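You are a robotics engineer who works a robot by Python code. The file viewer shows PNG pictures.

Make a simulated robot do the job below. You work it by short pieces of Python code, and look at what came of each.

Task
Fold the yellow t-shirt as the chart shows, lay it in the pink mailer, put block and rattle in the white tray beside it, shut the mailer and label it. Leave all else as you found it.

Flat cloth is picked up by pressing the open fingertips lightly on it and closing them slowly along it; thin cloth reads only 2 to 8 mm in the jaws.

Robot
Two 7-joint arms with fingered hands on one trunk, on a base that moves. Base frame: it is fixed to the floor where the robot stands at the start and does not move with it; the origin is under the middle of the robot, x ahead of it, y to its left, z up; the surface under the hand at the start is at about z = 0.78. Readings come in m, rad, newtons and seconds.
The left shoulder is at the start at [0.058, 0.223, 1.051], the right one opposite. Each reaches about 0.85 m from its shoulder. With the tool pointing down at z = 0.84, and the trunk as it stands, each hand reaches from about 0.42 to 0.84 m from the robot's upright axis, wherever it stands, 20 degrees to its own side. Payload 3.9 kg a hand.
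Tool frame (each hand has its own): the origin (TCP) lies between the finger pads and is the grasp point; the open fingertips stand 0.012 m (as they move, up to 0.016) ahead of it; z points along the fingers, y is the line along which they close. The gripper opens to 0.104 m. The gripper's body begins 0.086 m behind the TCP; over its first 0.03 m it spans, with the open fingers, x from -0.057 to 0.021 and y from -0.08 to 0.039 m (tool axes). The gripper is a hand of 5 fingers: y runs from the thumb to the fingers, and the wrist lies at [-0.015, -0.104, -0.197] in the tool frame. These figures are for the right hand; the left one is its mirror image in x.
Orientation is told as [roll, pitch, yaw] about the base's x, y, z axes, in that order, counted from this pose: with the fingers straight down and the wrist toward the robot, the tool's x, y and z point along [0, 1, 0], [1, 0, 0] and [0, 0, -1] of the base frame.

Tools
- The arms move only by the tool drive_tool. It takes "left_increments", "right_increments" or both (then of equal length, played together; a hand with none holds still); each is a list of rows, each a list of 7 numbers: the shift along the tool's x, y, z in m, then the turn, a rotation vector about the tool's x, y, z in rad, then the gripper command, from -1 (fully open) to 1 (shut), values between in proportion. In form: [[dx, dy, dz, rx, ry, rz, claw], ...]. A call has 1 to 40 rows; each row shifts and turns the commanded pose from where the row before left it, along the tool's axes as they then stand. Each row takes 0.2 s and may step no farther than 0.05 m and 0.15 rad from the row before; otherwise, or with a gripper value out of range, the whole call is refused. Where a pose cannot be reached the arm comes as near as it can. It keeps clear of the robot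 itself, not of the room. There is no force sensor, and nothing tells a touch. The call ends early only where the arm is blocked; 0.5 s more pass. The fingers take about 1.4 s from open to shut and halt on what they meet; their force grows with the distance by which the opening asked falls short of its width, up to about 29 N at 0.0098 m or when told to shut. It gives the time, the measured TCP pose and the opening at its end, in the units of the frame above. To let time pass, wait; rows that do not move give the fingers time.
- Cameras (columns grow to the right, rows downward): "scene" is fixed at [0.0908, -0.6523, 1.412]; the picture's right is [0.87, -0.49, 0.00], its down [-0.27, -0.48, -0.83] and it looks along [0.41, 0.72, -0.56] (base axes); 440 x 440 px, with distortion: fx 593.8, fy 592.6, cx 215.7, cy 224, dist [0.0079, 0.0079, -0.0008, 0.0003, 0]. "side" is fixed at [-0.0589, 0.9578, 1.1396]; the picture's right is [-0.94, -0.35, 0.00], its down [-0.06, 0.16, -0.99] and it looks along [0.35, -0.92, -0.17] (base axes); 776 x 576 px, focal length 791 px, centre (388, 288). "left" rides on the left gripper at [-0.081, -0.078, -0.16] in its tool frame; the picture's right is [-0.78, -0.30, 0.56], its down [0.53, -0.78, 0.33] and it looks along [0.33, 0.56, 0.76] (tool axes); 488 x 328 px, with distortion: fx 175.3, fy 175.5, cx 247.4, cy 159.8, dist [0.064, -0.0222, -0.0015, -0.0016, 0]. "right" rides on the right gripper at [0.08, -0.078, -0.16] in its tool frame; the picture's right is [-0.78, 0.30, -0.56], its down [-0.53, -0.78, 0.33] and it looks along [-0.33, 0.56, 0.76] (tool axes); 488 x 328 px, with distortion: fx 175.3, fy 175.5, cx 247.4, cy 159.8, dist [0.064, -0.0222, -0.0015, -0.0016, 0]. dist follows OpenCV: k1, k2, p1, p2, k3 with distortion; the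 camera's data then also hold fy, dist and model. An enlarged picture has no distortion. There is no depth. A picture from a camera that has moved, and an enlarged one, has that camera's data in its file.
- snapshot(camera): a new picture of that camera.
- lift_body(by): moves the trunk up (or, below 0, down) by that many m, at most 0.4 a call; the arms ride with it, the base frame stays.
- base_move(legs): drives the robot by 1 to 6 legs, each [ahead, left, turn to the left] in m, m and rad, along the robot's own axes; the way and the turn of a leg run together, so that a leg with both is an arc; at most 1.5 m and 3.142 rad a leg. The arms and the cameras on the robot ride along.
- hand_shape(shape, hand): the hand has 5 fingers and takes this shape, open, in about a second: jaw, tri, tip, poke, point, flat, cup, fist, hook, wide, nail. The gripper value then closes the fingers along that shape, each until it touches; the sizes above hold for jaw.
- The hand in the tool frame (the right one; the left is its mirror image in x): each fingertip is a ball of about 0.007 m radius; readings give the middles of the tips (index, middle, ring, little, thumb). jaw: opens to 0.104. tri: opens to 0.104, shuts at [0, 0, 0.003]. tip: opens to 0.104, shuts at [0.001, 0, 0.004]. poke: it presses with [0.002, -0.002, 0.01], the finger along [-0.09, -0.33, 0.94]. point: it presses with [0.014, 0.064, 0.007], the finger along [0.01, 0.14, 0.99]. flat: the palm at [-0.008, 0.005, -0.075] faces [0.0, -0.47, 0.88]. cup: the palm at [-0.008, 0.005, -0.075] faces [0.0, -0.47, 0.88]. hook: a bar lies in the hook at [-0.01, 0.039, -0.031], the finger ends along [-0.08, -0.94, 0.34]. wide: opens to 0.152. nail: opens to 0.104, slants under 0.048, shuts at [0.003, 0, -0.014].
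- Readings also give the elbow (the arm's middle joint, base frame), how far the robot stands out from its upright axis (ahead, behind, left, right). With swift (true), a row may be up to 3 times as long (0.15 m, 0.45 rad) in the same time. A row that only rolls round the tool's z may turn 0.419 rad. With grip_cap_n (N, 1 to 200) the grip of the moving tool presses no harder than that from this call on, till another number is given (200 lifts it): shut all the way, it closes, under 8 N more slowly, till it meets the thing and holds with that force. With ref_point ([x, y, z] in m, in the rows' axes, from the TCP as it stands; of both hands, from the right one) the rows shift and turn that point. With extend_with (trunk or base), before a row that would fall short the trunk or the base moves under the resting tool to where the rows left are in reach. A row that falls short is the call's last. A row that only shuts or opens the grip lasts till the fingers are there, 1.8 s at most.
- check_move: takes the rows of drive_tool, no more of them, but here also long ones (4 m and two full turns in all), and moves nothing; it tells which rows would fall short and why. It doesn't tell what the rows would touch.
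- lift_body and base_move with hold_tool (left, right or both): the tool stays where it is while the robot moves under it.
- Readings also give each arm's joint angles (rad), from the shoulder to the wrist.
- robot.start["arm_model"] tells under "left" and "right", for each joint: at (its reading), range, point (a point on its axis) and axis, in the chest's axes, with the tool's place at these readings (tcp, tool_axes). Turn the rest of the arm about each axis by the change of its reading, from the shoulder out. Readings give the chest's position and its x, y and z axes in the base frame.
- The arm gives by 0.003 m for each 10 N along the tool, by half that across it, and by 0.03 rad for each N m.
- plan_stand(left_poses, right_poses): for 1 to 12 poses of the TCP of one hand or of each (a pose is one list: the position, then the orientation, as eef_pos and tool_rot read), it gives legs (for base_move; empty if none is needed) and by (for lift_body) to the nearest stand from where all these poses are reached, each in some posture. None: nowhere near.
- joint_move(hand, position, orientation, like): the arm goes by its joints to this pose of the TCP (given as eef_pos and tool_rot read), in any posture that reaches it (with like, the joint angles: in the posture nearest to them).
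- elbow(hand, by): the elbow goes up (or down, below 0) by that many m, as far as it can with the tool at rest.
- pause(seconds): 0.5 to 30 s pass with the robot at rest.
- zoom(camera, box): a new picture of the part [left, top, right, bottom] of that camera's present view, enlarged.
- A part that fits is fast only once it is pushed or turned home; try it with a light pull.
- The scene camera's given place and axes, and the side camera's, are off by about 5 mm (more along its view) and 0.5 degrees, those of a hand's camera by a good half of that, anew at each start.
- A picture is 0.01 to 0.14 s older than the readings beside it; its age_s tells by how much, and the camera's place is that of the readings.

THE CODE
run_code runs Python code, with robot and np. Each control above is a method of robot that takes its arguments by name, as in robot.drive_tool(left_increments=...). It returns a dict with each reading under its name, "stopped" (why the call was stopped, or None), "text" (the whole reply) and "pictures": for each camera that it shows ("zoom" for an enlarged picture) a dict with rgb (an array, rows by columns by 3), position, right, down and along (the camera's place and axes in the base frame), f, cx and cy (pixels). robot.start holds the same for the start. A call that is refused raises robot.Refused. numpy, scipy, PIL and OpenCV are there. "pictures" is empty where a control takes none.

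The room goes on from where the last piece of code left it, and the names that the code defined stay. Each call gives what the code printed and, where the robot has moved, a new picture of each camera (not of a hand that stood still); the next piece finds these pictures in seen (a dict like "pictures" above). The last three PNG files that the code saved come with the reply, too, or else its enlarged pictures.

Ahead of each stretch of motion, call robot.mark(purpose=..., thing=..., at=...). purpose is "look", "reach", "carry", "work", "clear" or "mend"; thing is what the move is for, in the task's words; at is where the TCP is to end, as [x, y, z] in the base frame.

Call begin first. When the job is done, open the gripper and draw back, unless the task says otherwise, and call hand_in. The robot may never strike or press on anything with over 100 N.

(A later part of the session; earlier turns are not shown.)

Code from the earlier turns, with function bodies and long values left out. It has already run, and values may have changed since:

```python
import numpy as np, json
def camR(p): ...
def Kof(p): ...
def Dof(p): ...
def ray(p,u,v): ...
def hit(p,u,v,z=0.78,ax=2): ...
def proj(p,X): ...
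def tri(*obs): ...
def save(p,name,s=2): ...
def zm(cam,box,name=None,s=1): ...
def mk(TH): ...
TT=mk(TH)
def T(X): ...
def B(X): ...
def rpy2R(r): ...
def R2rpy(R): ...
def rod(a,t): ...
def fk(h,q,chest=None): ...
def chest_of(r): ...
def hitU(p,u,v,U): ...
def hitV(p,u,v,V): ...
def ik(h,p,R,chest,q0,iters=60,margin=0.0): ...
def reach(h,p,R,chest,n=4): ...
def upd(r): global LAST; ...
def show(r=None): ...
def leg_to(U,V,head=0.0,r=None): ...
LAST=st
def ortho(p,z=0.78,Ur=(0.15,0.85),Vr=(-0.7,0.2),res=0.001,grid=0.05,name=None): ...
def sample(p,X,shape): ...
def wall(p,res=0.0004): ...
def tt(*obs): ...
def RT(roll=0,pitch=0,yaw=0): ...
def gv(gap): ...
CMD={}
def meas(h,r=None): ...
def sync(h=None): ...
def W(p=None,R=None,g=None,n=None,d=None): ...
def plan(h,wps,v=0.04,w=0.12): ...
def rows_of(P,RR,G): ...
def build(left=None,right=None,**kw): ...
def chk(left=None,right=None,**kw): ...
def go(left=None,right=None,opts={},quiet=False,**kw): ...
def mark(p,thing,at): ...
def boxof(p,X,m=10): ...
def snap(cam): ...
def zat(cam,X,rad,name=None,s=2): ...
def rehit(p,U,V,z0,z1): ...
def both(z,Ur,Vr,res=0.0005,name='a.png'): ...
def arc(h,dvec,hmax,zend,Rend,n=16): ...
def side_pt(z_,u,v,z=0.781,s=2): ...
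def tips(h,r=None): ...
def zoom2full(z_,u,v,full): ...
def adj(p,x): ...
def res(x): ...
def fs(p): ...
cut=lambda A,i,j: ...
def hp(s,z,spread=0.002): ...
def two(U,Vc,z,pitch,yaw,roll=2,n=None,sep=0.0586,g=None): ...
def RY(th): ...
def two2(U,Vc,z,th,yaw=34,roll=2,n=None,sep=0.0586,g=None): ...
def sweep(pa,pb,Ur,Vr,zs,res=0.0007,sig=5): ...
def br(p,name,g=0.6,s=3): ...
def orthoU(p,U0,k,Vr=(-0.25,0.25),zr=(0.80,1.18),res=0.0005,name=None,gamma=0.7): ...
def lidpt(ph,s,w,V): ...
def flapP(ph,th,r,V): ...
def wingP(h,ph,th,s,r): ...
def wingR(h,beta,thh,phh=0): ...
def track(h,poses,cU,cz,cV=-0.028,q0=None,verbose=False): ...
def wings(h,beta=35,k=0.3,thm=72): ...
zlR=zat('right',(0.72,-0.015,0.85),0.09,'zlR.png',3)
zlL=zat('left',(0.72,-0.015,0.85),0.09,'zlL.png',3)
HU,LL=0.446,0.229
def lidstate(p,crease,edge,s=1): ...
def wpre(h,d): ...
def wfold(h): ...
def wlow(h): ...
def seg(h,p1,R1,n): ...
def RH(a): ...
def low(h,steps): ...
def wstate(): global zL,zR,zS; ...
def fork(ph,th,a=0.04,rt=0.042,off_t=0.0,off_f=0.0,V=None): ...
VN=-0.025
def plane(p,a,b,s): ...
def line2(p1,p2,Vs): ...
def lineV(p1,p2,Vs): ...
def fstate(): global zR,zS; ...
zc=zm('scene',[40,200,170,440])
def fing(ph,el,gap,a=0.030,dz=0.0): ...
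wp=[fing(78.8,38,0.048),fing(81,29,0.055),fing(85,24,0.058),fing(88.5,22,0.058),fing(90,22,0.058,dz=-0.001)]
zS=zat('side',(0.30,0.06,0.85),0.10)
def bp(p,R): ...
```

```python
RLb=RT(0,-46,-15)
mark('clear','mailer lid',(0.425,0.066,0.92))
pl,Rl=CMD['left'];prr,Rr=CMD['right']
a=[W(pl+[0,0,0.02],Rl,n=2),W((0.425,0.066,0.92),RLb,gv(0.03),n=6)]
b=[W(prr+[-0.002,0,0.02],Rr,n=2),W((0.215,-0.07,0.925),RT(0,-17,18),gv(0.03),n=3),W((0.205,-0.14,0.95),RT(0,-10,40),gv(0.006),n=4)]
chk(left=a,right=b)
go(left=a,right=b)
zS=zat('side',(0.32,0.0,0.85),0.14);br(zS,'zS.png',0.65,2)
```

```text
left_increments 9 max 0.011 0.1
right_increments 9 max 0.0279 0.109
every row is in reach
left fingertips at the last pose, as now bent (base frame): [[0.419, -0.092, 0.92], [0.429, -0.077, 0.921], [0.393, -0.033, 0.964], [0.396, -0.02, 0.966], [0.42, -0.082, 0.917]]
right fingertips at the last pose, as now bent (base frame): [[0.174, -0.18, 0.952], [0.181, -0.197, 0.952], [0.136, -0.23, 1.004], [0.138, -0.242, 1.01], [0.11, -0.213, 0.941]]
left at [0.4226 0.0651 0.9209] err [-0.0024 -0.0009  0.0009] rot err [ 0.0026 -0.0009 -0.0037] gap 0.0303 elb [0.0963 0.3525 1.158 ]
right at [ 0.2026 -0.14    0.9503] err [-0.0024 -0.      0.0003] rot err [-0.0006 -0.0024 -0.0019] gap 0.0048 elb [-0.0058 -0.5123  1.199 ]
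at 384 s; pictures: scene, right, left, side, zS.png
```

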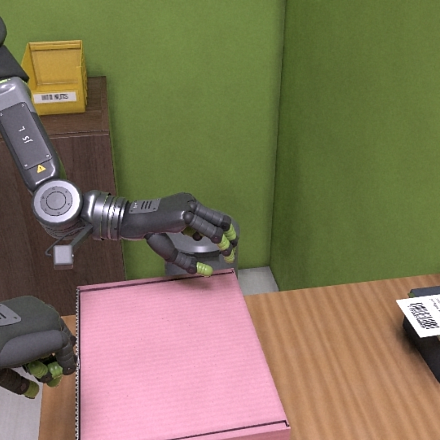

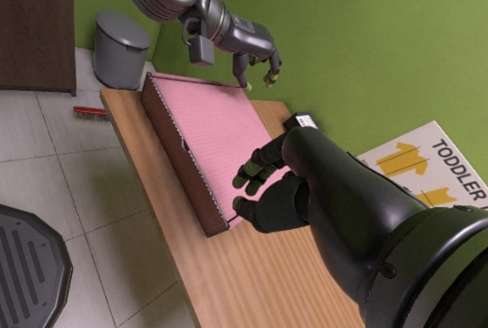

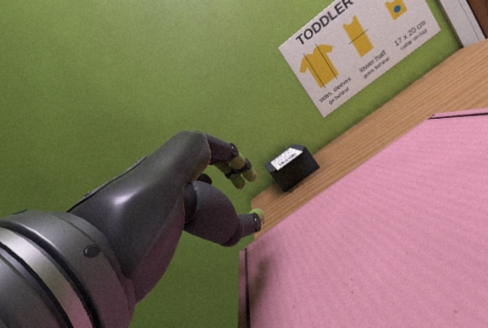

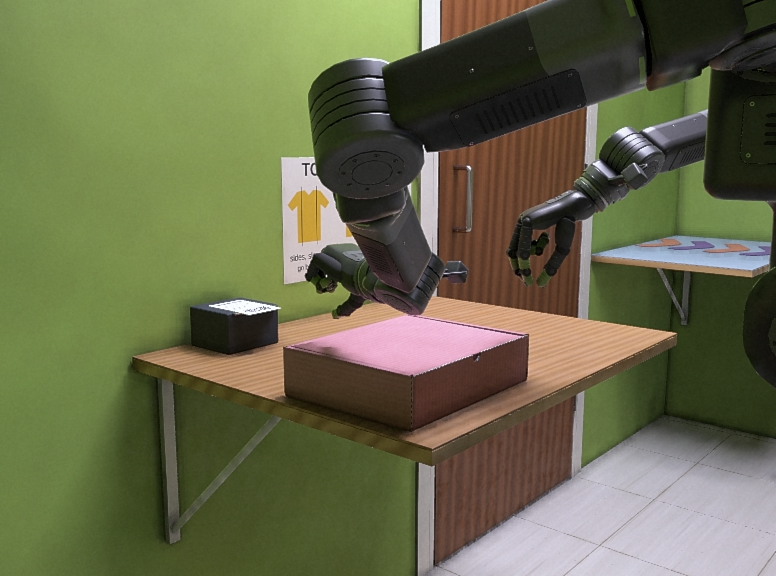

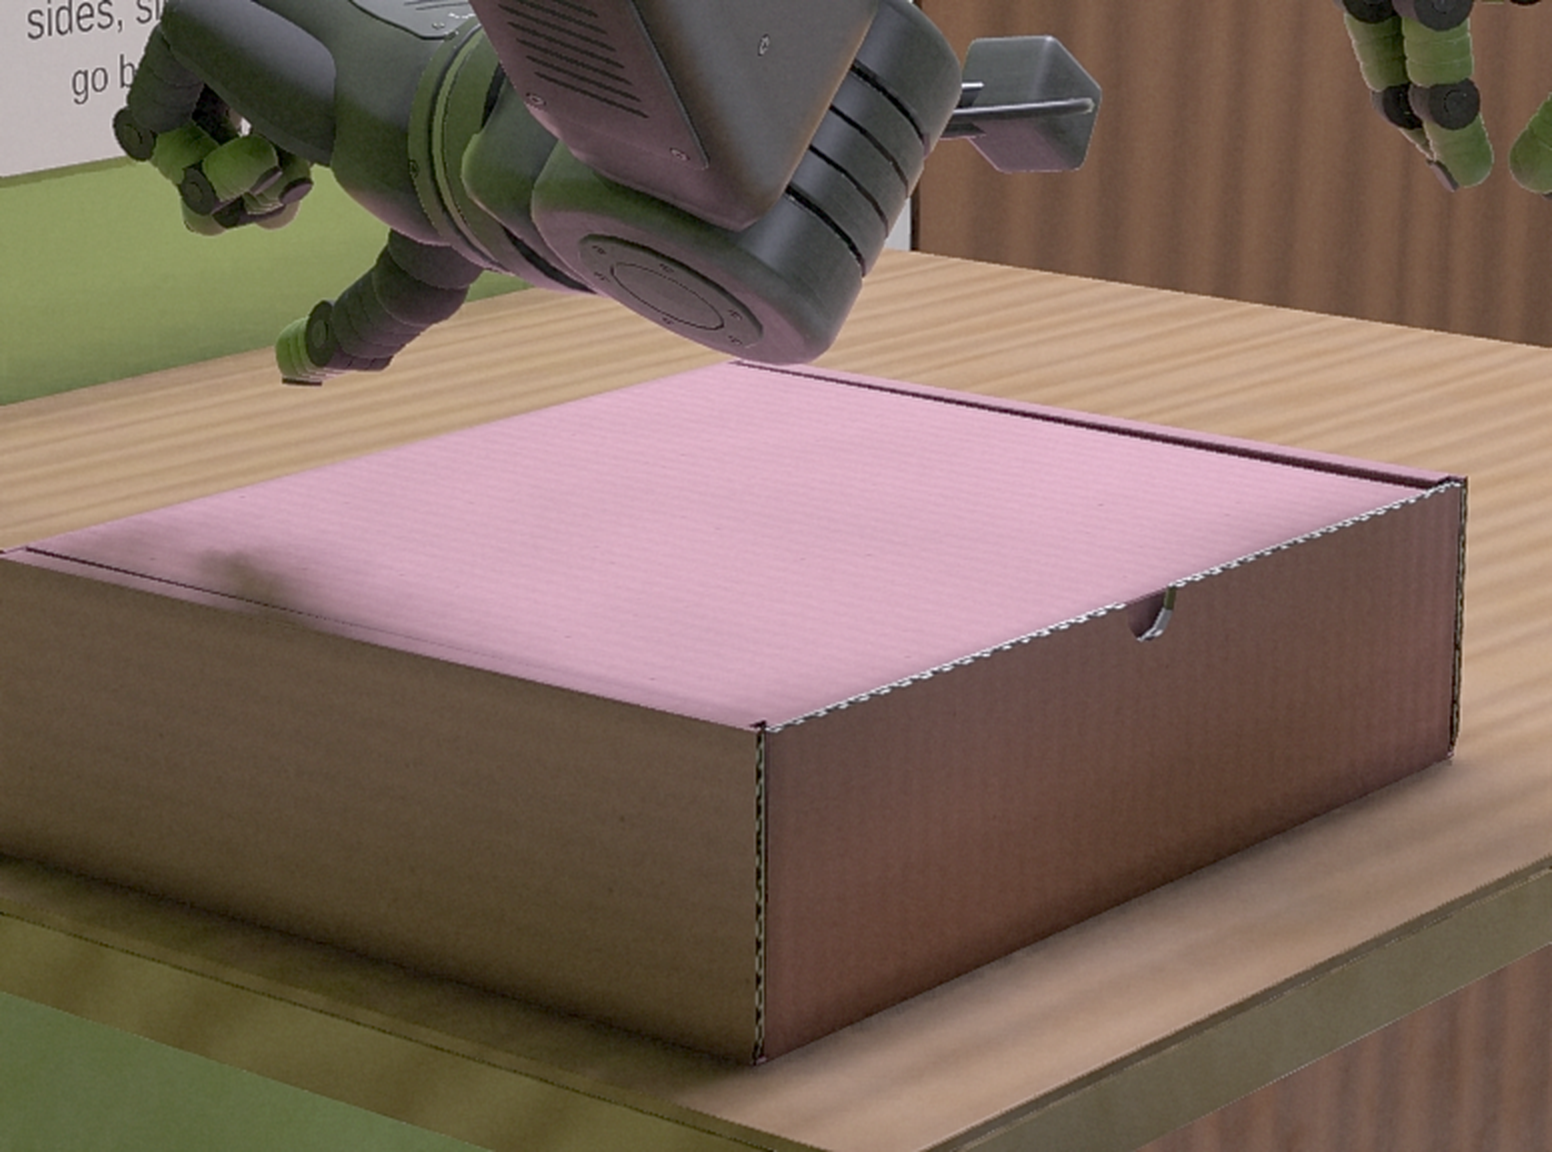

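```python
P,R=meas('left');wr=P+R@np.array([0.015,-0.104,-0.197]);print(wr)
for V in (0.13,0.15,0.17): print(hitV(fs(zS),790/2,362/2,V))
zc=zm('scene',[10,150,130,280]);br(zc,'zc.png',0.7,2)
pr=snap('right');print('brush',T(hit(pr,75,108,0.02)),T(hit(pr,108,112,0.02)))
for th in (46,42):
    track('left',[((0.63,-0.024,0.92),RT(0,-th,-15)),((0.69,-0.024,0.85),RT(0,-th,-15)),((0.66,-0.024,0.95),RT(0,-60,-15)),((0.45,-0.024,0.95),RT(0,-60,-15)),((0.30,-0.022,0.89),RT(0,-55,-15))],-0.007,1.26,cV=-0.10,verbose=True)
```

```text
[0.2201 0.1356 0.9829]
[0.2125 0.13   0.9378]
[0.1968 0.15   0.9432]
[0.181  0.17   0.9487]
brush [0.255  0.7106 0.02  ] [0.3898 0.6867 0.02  ]
[ 0.63  -0.024  0.92 ] e 0.0001 q [ 1.24  0.5  -2.    1.49 -0.61 -0.94  2.22] elb [0.31 0.26 1.16] wr [0.43 0.05 0.98]
[ 0.69  -0.024  0.85 ] e 0.0001 q [ 1.1   0.28 -1.99  0.95 -0.82 -0.75  2.52] elb [0.31 0.2  1.11] wr [0.49 0.05 0.91]
[ 0.66  -0.024  0.95 ] e 0.0000 q [ 1.18  0.45 -1.97  1.33 -0.89 -1.04  2.41] elb [0.31 0.25 1.14] wr [0.45 0.05 0.96]
[ 0.45  -0.024  0.95 ] e 0.0000 q [ 1.02  0.65 -2.09  2.   -1.02 -1.5   2.06] elb [0.26 0.31 1.11] wr [0.24 0.05 0.96]
[ 0.3   -0.022  0.89 ] e 0.0000 q [ 0.74  0.6  -2.26  2.07 -1.25 -1.77  1.94] elb [0.21 0.3  1.05] wr [0.09 0.05 0.92]
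[ 0.63  -0.024  0.92 ] e 0.0000 q [ 1.27  0.5  -2.01  1.51 -0.5  -0.9   2.16] elb [0.31 0.27 1.17] wr [0.43 0.04 1.  ]
[ 0.69  -0.024  0.85 ] e 0.0001 q [ 1.13  0.3  -1.98  0.99 -0.72 -0.69  2.43] elb [0.32 0.2  1.12] wr [0.49 0.04 0.93]
[ 0.66  -0.024  0.95 ] e 0.0000 q [ 1.17  0.45 -1.96  1.33 -0.9  -1.03  2.41] elb [0.31 0.25 1.14] wr [0.45 0.05 0.96]
[ 0.45  -0.024  0.95 ] e 0.0000 q [ 1.01  0.66 -2.08  2.   -1.03 -1.5   2.06] elb [0.26 0.31 1.11] wr [0.24 0.05 0.96]
[ 0.3   -0.022  0.89 ] e 0.0000 q [ 0.73  0.61 -2.25  2.07 -1.26 -1.77  1.94] elb [0.21 0.3  1.04] wr [0.09 0.05 0.92]
at 384 s; pictures: zc.png
```

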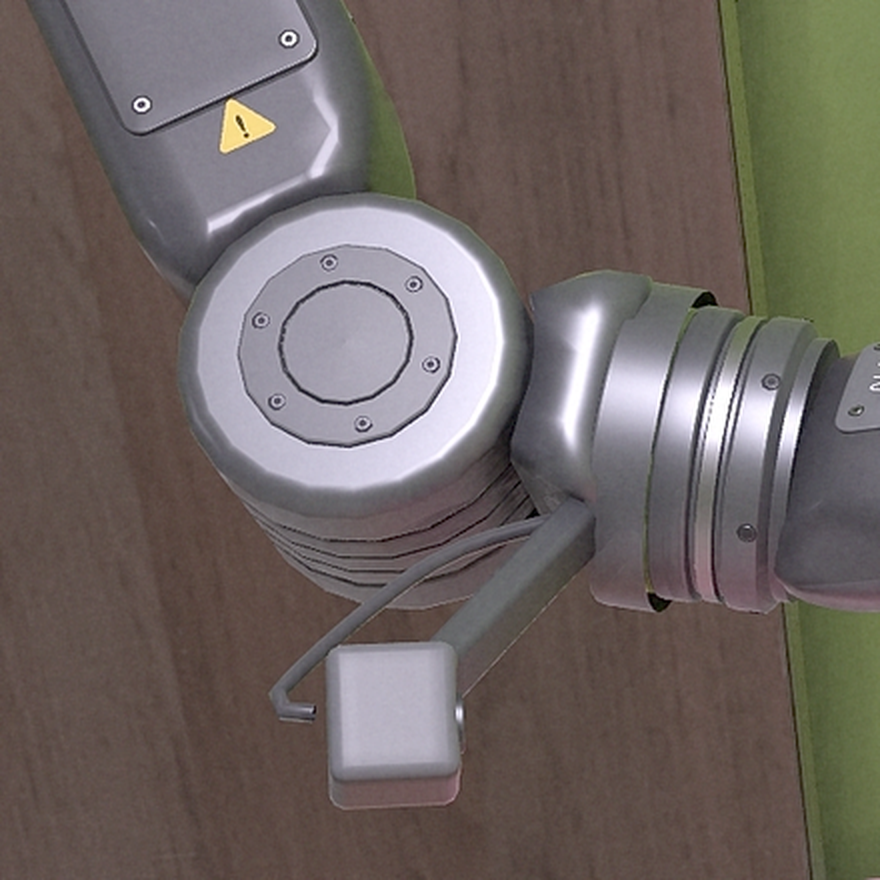

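```python
mark('reach','label',(0.688,-0.024,0.85))
leg=leg_to(0.018,-0.10);print(leg)
r=upd(robot.base_move(legs=[leg]));sync();print(r['stopped']);show()
zL=zat('left',(0.71,-0.024,0.85),0.08);br(zL,'zL.png',0.8,3)
zR=zat('right',(0.71,-0.024,0.85),0.09);br(zR,'zR.png',0.8,3)
zS=zat('side',(0.69,-0.02,0.86),0.09);br(zS,'zS.png',0.7,2)
```

```text
[0.20421800606930657, -0.089913981491156, -0.003575191894877261]
None
left T [ 0.6255 -0.02    0.9212] rot [ 0.004 -0.805 -0.611] gap 0.0303 elb [0.2986 0.2659 1.158 ] q [1.243, 0.508, -2.004, 1.494, -0.623, -0.93, 2.229]
right T [ 0.4064 -0.2263  0.9504] rot [-0.002 -0.176  0.356] gap 0.0048 elb [ 0.1996 -0.5988  1.199 ] q [1.23, 1.051, -1.689, 2.239, 0.546, -0.717, 0.894]
base T [ 0.0143 -0.1042] 0.7778012016566703 chest [-0.013  -0.1043  1.2608] trunk [-0.375, 0.016] t 386.3
at 386 s; pictures: scene, right, left, side, zL.png, zR.png, zS.png
```

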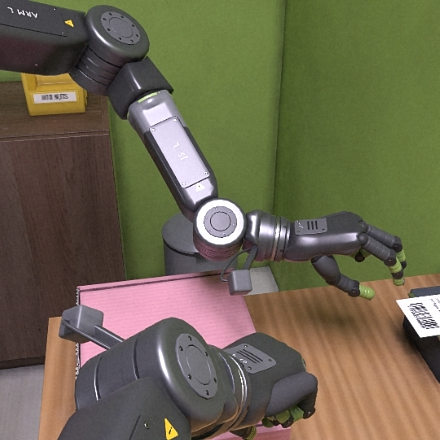

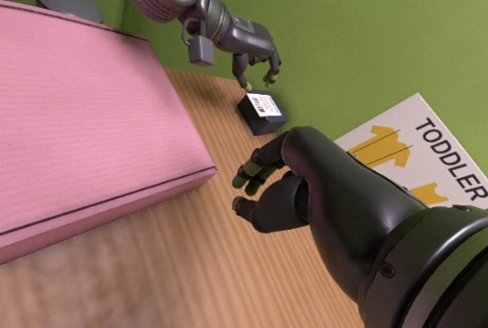

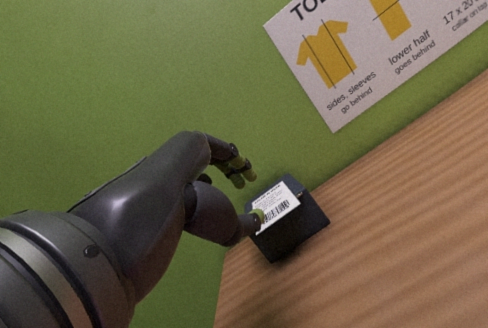

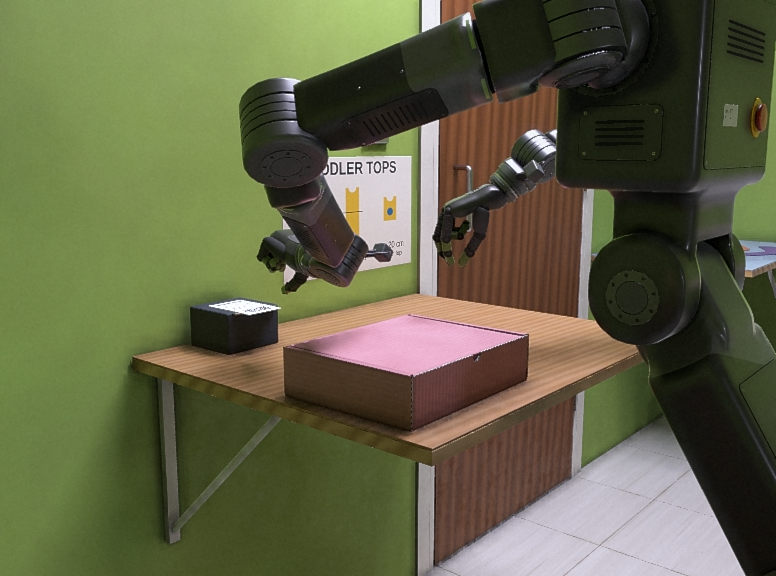

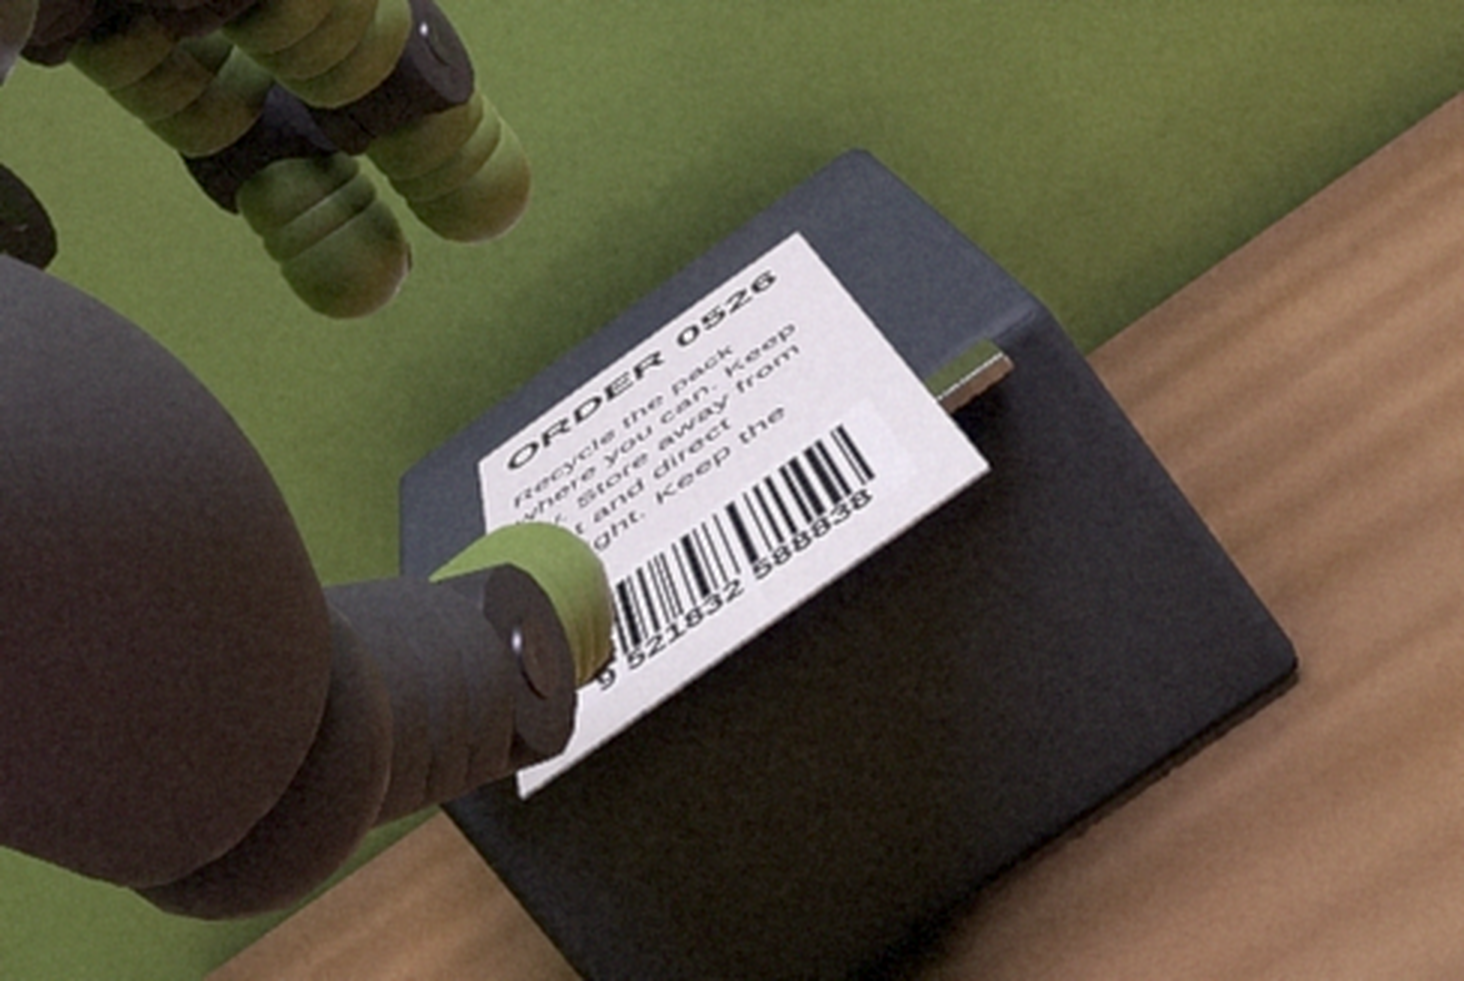

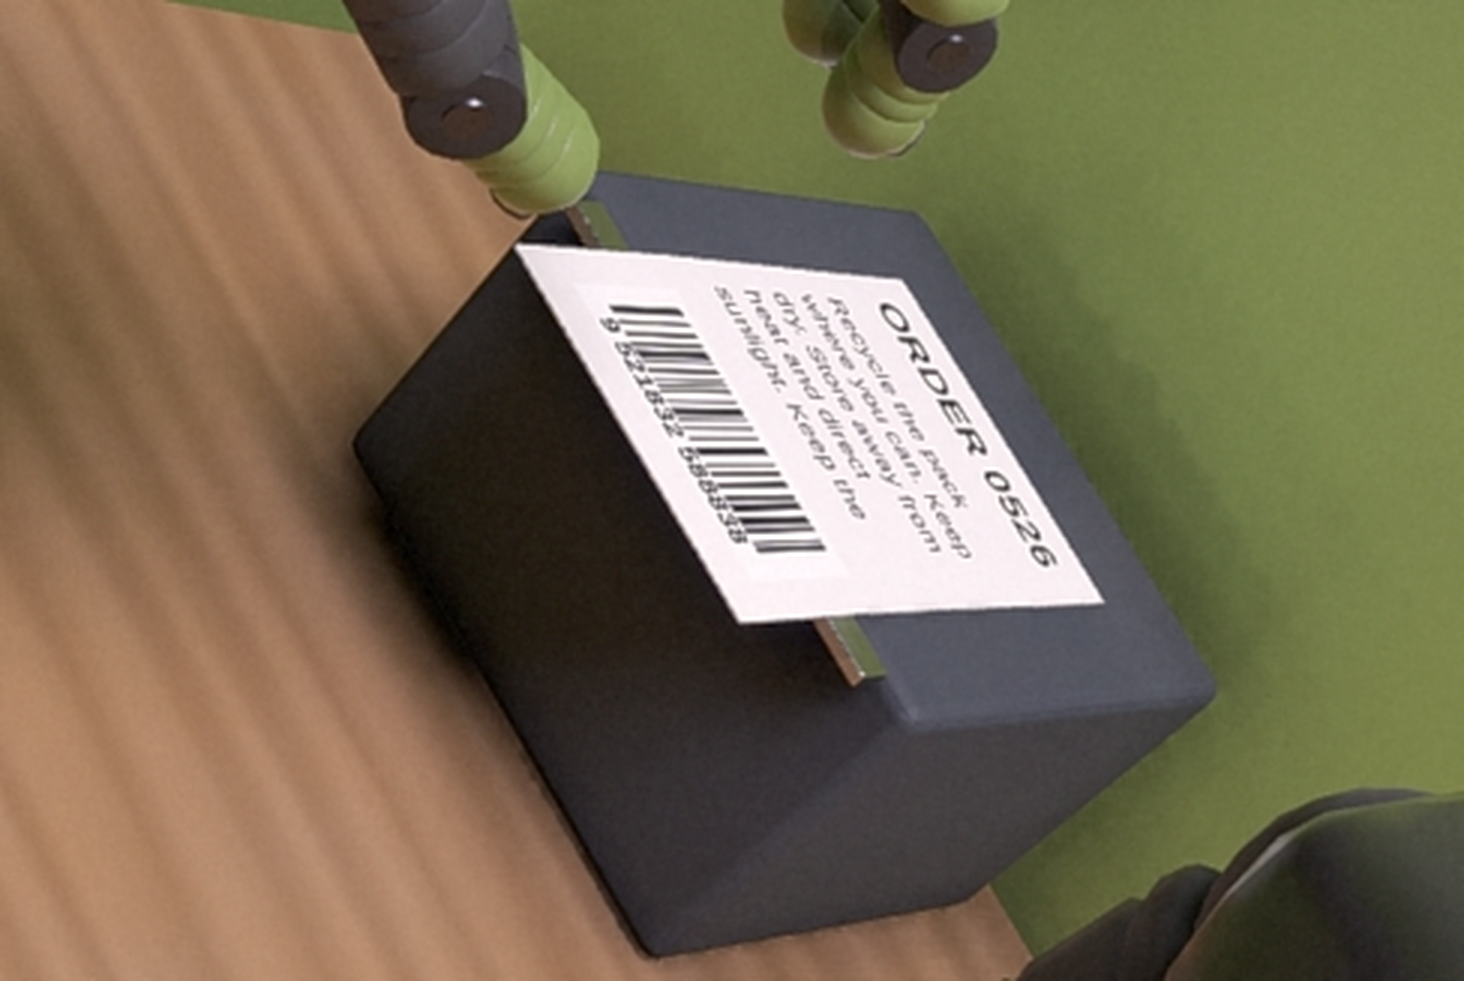

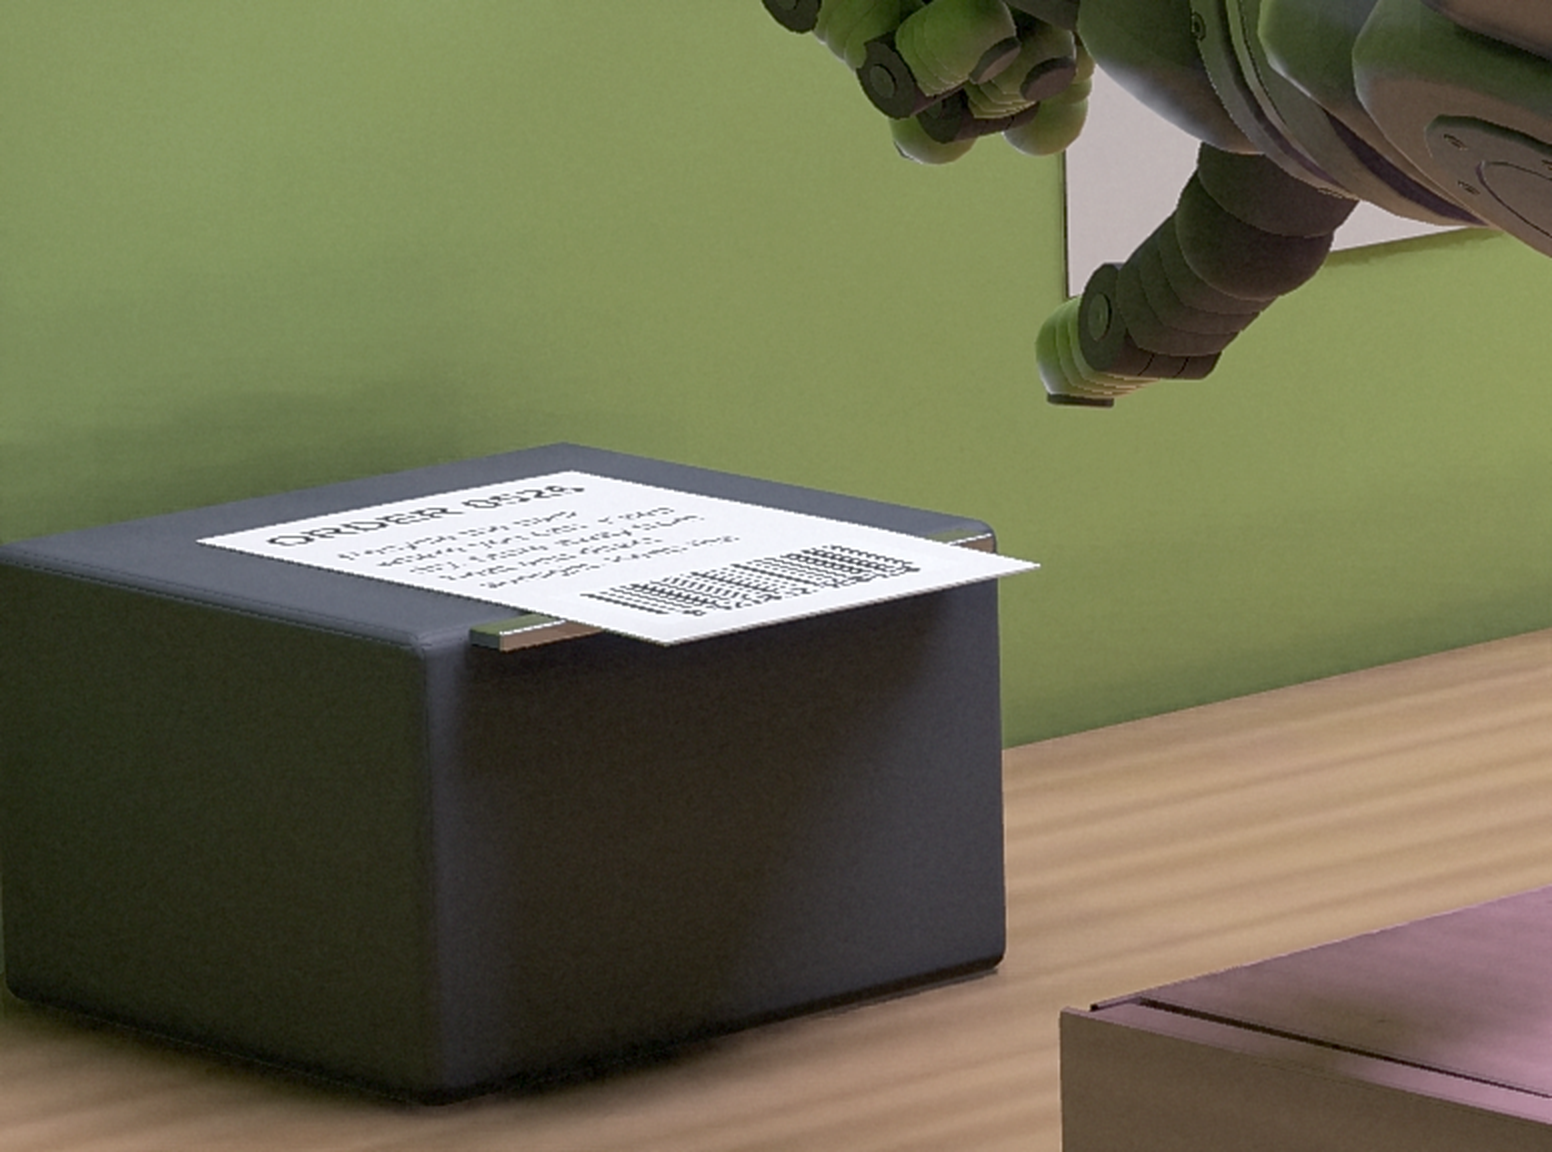

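```python
obs={'FL':((478,464),(902,279),(198,541),(753,120),(480,233)),'FR':((797,233),(1104,602),(573,472),(1110,358),(820,267)),'NR':((990,466),(738,623),(1041,565),(879,812),(1048,719)),'NL':((521,798),(516,245),(667,644),(465,564),(679,707)),'barR':((1007,354),(862,677),(995,536),(993,737),(1047,617))}
for k,(a,b,c,d,e) in obs.items():
    A=(zL,a[0]/3,a[1]/3);Bb=(zR,b[0]/3,b[1]/3);C=(fs(zS),c[0]/2,c[1]/2);D=(zlR,d[0]/3,d[1]/3);E=(zlL,e[0]/3,e[1]/3)
    print(k,'L+R',tt(A,Bb),'L+Lold',tt(A,E),'all',tt(A,Bb,C,D,E)[0],'L z=.85',T(hit(zL,a[0]/3,a[1]/3,0.85)))
print('disp foot',T(hit(zL,1297/3,680/3,0.78)),T(hit(zR,655/3,957/3,0.78)))
print(tips('left'))
print('thumb by R+side',tt((zR,548/3,165/3),(fs(zS),1075/2,355/2)),'L+R',tt((zR,548/3,165/3),(zL,535/3,598/3)))
```

```text
FL L+R (array([0.801 , 0.0256, 0.8511]), [0.0035, 0.0035]) L+Lold (array([0.7804, 0.0204, 0.8543]), [0.0006, 0.0006]) all [0.7842 0.019  0.8573] L z=.85 [0.7942 0.0231 0.85  ]
FR L+R (array([ 0.7984, -0.0544,  0.8526]), [0.0036, 0.0036]) L+Lold (array([ 0.781 , -0.0549,  0.8542]), [0.0008, 0.0008]) all [ 0.7859 -0.0573  0.857 ] L z=.85 [ 0.7951 -0.0554  0.85  ]
NR L+R (array([ 0.6769, -0.0566,  0.8529]), [0.003, 0.003]) L+Lold (array([ 0.6685, -0.0566,  0.8532]), [0.0008, 0.0008]) all [ 0.672  -0.0585  0.8556] L z=.85 [ 0.6761 -0.057   0.85  ]
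NL L+R (array([0.6799, 0.0228, 0.851 ]), [0.0032, 0.0032]) L+Lold (array([0.6675, 0.0192, 0.8532]), [0.0007, 0.0007]) all [0.6706 0.0178 0.8559] L z=.85 [0.6751 0.0212 0.85  ]
barR L+R (array([ 0.7024, -0.0685,  0.8527]), [0.0034, 0.0034]) L+Lold (array([ 0.6931, -0.0683,  0.8527]), [0.0007, 0.0007]) all [ 0.697  -0.0703  0.8554] L z=.85 [ 0.7002 -0.069   0.85  ]
disp foot [ 0.702  -0.0753  0.78  ] [ 0.7178 -0.0764  0.78  ]
[[ 0.6406 -0.0337  0.934 ]
 [ 0.6455 -0.0162  0.9345]
 [ 0.5888  0.0162  0.9546]
 [ 0.5861  0.0274  0.9578]
 [ 0.6123 -0.0167  0.9018]]
thumb by R+side (array([ 0.6142, -0.0144,  0.9039]), [0.0005, 0.0005]) L+R (array([ 0.6212, -0.0101,  0.8981]), [0.0022, 0.0022])
at 386 s; pictures: none, as the robot has not moved
```

```python
RLp=RT(0,-44,-10)
pth=[W((0.635,-0.016,0.872),RLp,gv(0.03),n=3),W((0.652,-0.017,0.8585),RLp,n=2),W((0.682,-0.0195,0.857),RLp,n=3)]
chk(left=pth)
go(left=pth)
def lstate(X=(0.69,-0.02,0.855)):
    global zL,zR,zS
    print(np.round(LAST['left_fingertips'],4).tolist());print(tips('left'))
    zL=zat('left',X,0.07);br(zL,'zL.png',0.8,2)
    zR=zat('right',X,0.07);br(zR,'zR.png',0.7,2)
    zS=zat('side',X,0.08);br(zS,'zS.png',0.65,2)
lstate()
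```

```text
left_increments 8 max 0.0207 0.032
every row is in reach
left fingertips at the last pose, as now bent (base frame): [[0.647, -0.267, 0.869], [0.656, -0.251, 0.869], [0.611, -0.206, 0.891], [0.611, -0.194, 0.896], [0.623, -0.242, 0.838]]
left at [ 0.6832 -0.0192  0.8565] err [ 0.0012  0.0003 -0.0005] rot err [-0.     -0.0001  0.0001] gap 0.0303 elb [0.3052 0.2002 1.114 ]
[[-0.0093, 0.0218, 0.0042], [0.0089, 0.0223, 0.0041], [0.0256, -0.007, -0.0554], [0.0357, -0.0086, -0.0616], [-0.0003, -0.0234, 0.0037]]
[[ 0.6999 -0.0316  0.8686]
 [ 0.7033 -0.0137  0.869 ]
 [ 0.6448  0.0136  0.8915]
 [ 0.6412  0.0244  0.8948]
 [ 0.6691 -0.017   0.8376]]
at 389 s; pictures: scene, left, side, zL.png, zR.png, zS.png
```

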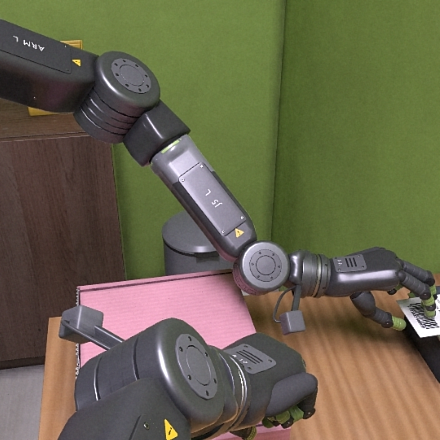

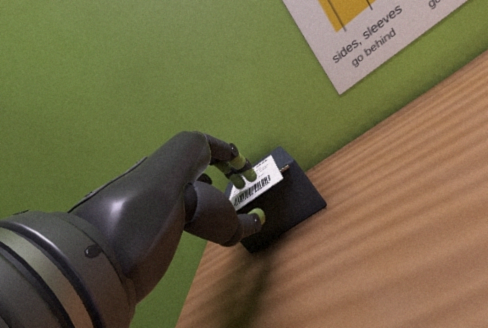

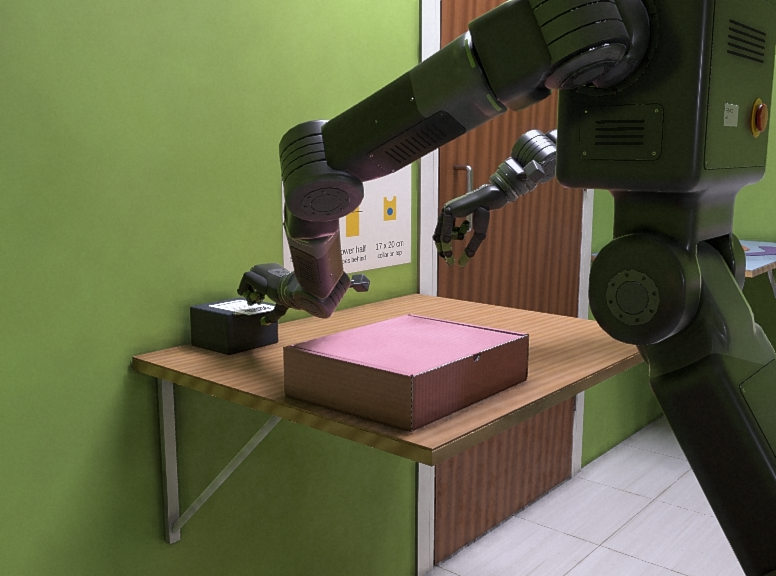

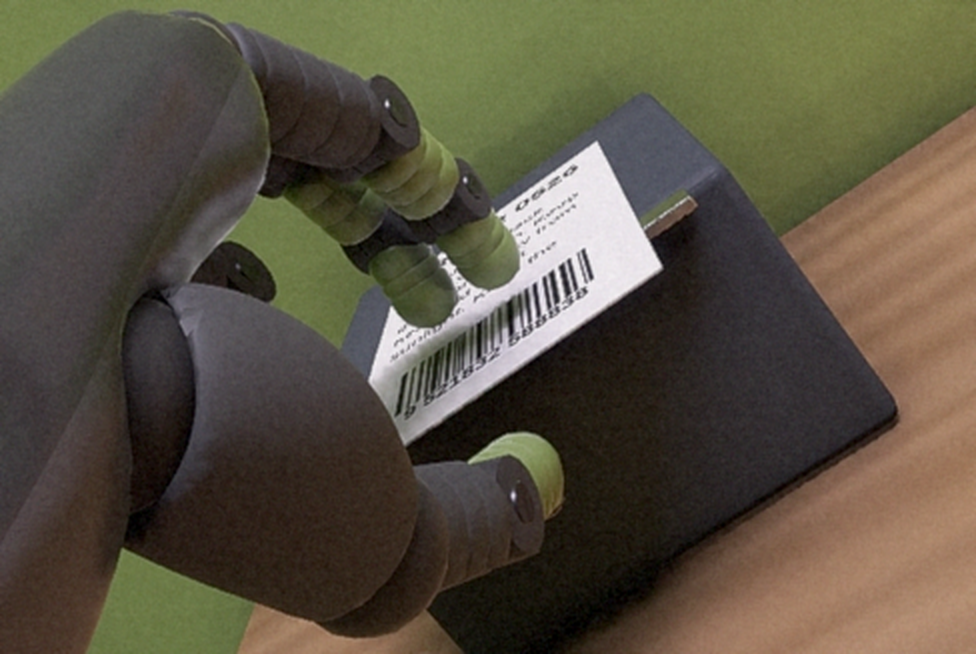

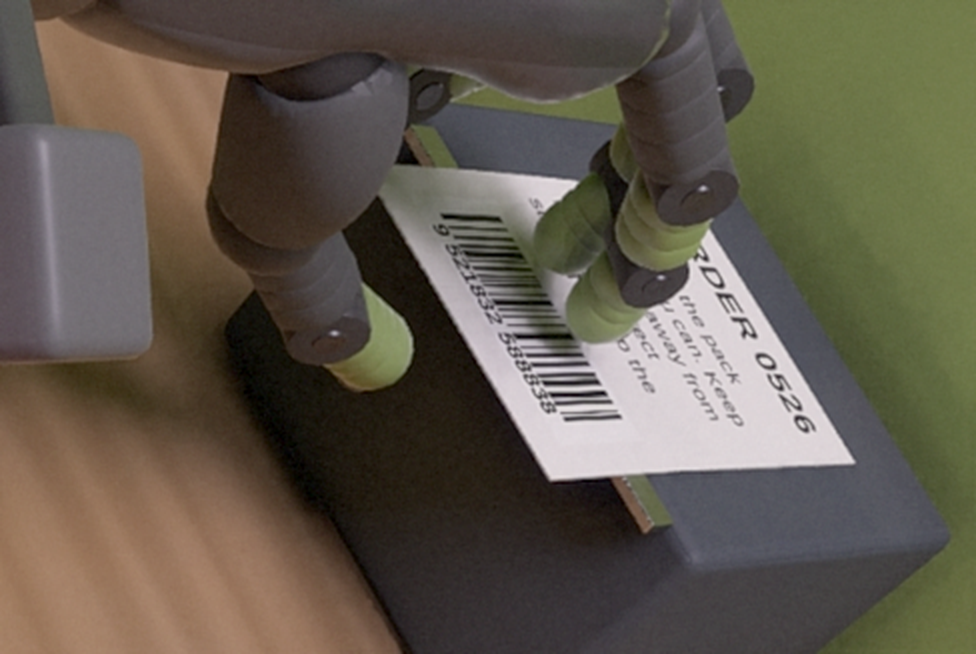

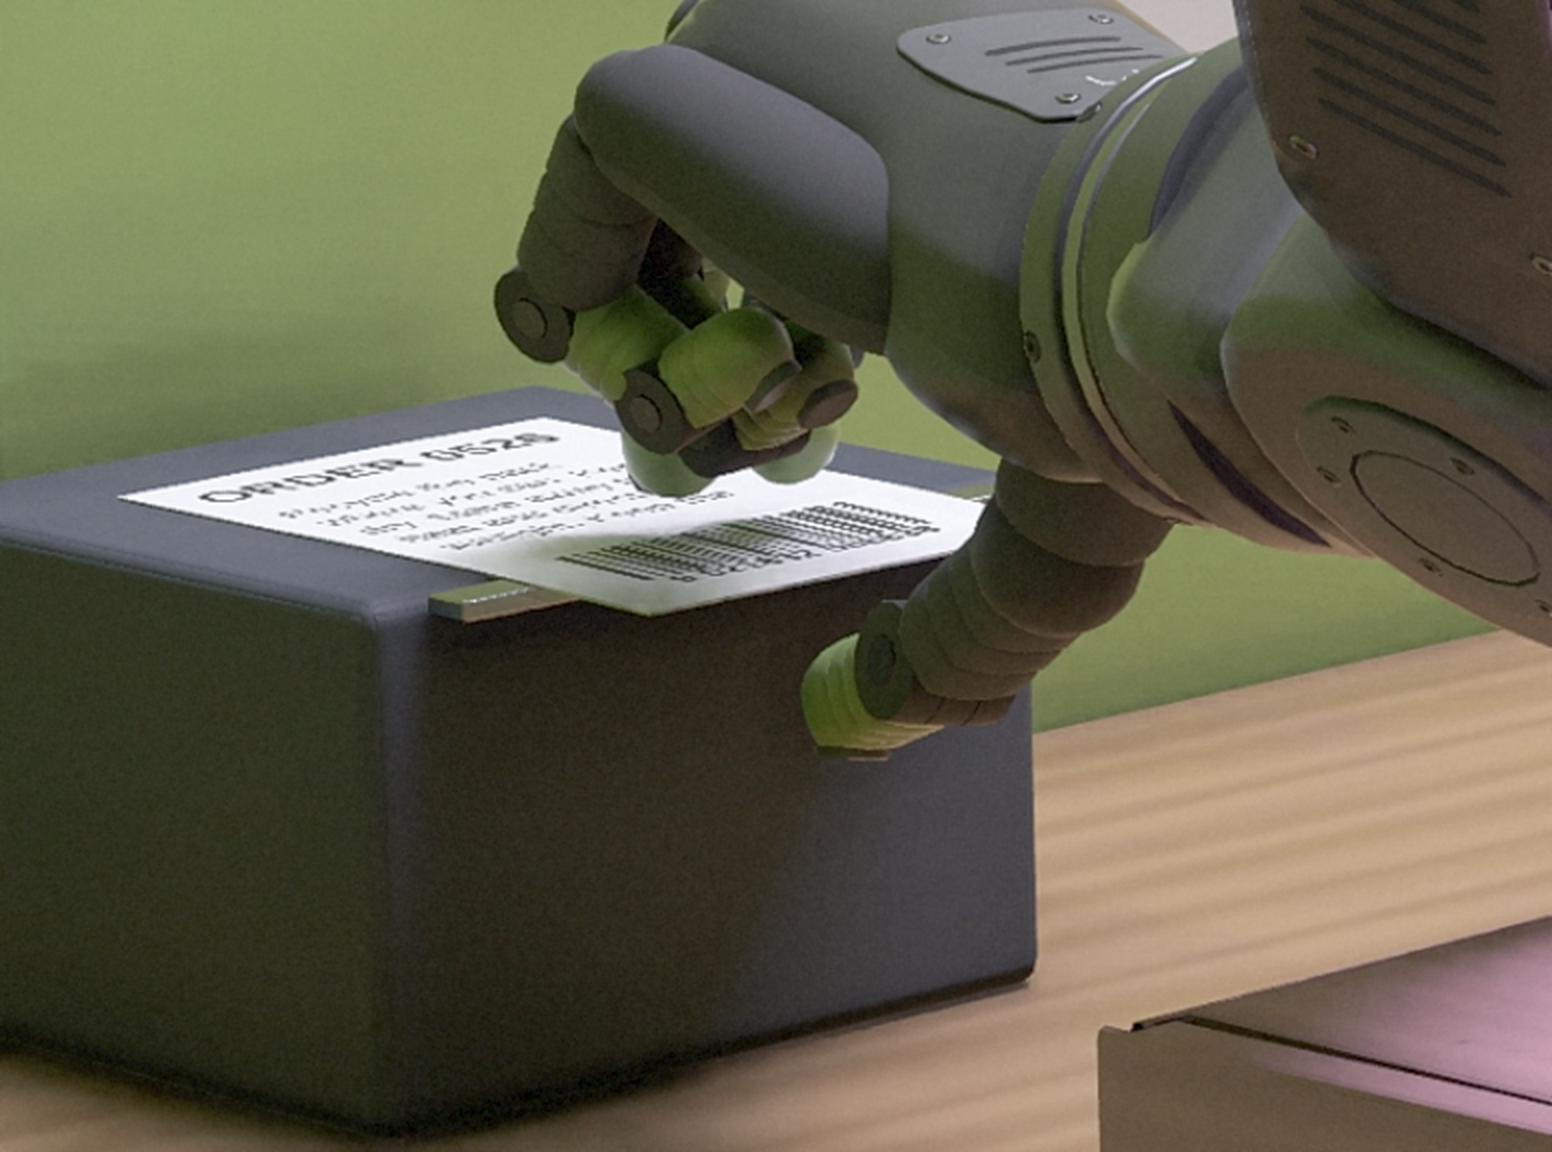

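```python
S_=fs(zS)
print('thumb R+S',tt((zR,378/2,357/2),(S_,855/2,700/2)),'true',tips('left')[4])
print('index R+S',tt((zR,600/2,312/2),(S_,793/2,442/2)),'true',tips('left')[0])
print('NL',tt((zR,364/2,164/2),(S_,650/2,614/2)),'FR',tt((zR,855/2,463/2),(S_,546/2,418/2)))
print('thumb L+R',tt((zR,378/2,357/2),(zL,522/2,474/2)),'index',tt((zR,600/2,312/2),(zL,482/2,252/2)),'NR',tt((zR,550/2,481/2),(zL,662/2,267/2)),'bar',tt((zR,652/2,527/2),(zL,693/2,199/2)))
print('thumb L+S',tt((S_,855/2,700/2),(zL,522/2,474/2)),'edge',line2(plane(zL,(410,441),(662,267),2),plane(S_,(650,614),(950,555),2),[-0.018]))
print('edge R+S',line2(plane(zR,(385,202),(550,481),2),plane(S_,(650,614),(950,555),2),[-0.018]))
```

```text
thumb R+S (array([ 0.6699, -0.0156,  0.8404]), [0.0006, 0.0006]) true [ 0.6691 -0.017   0.8376]
index R+S (array([ 0.6982, -0.0296,  0.8712]), [0.0015, 0.0015]) true [ 0.6999 -0.0316  0.8686]
NL (array([0.6728, 0.0172, 0.8577]), [0.0011, 0.0011]) FR (array([ 0.7866, -0.0582,  0.8595]), [0.0016, 0.0016])
thumb L+R (array([ 0.6941, -0.003 ,  0.8241]), [0.0015, 0.0015]) index (array([ 0.7126, -0.0232,  0.8649]), [0.0007, 0.0007]) NR (array([ 0.6834, -0.0556,  0.8503]), [0.0023, 0.0023]) bar (array([ 0.7081, -0.0679,  0.8502]), [0.0027, 0.0027])
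thumb L+S (array([ 0.6659, -0.0135,  0.8389]), [0.002, 0.002]) edge [[ 0.6339 -0.018   0.8667]]
edge R+S [[ 0.68   -0.018   0.8545]]
at 389 s; pictures: none, as the robot has not moved
```

```python
go(left=[W((0.685,-0.0197,0.8585),RLp,gv(0.014),n=2),W(g=1.0,n=1)],opts=dict(grip_cap_n=4))
lstate()
```

```text
left at [ 0.6848 -0.0192  0.859 ] err [-0.0002  0.0005  0.0005] rot err [-0.0005 -0.003   0.0021] gap 0.0067 elb [0.308 0.198 1.118]
[[-0.0084, 0.0103, 0.0037], [0.0092, 0.0109, 0.0041], [0.0245, -0.0074, -0.0569], [0.0357, -0.0082, -0.0627], [-0.0002, -0.011, 0.0032]]
[[ 0.6932 -0.0292  0.8635]
 [ 0.6969 -0.0119  0.8637]
 [ 0.6447  0.0127  0.8947]
 [ 0.6421  0.0245  0.8983]
 [ 0.6792 -0.0184  0.849 ]]
at 391 s; pictures: scene, left, side, zL.png, zR.png, zS.png
```

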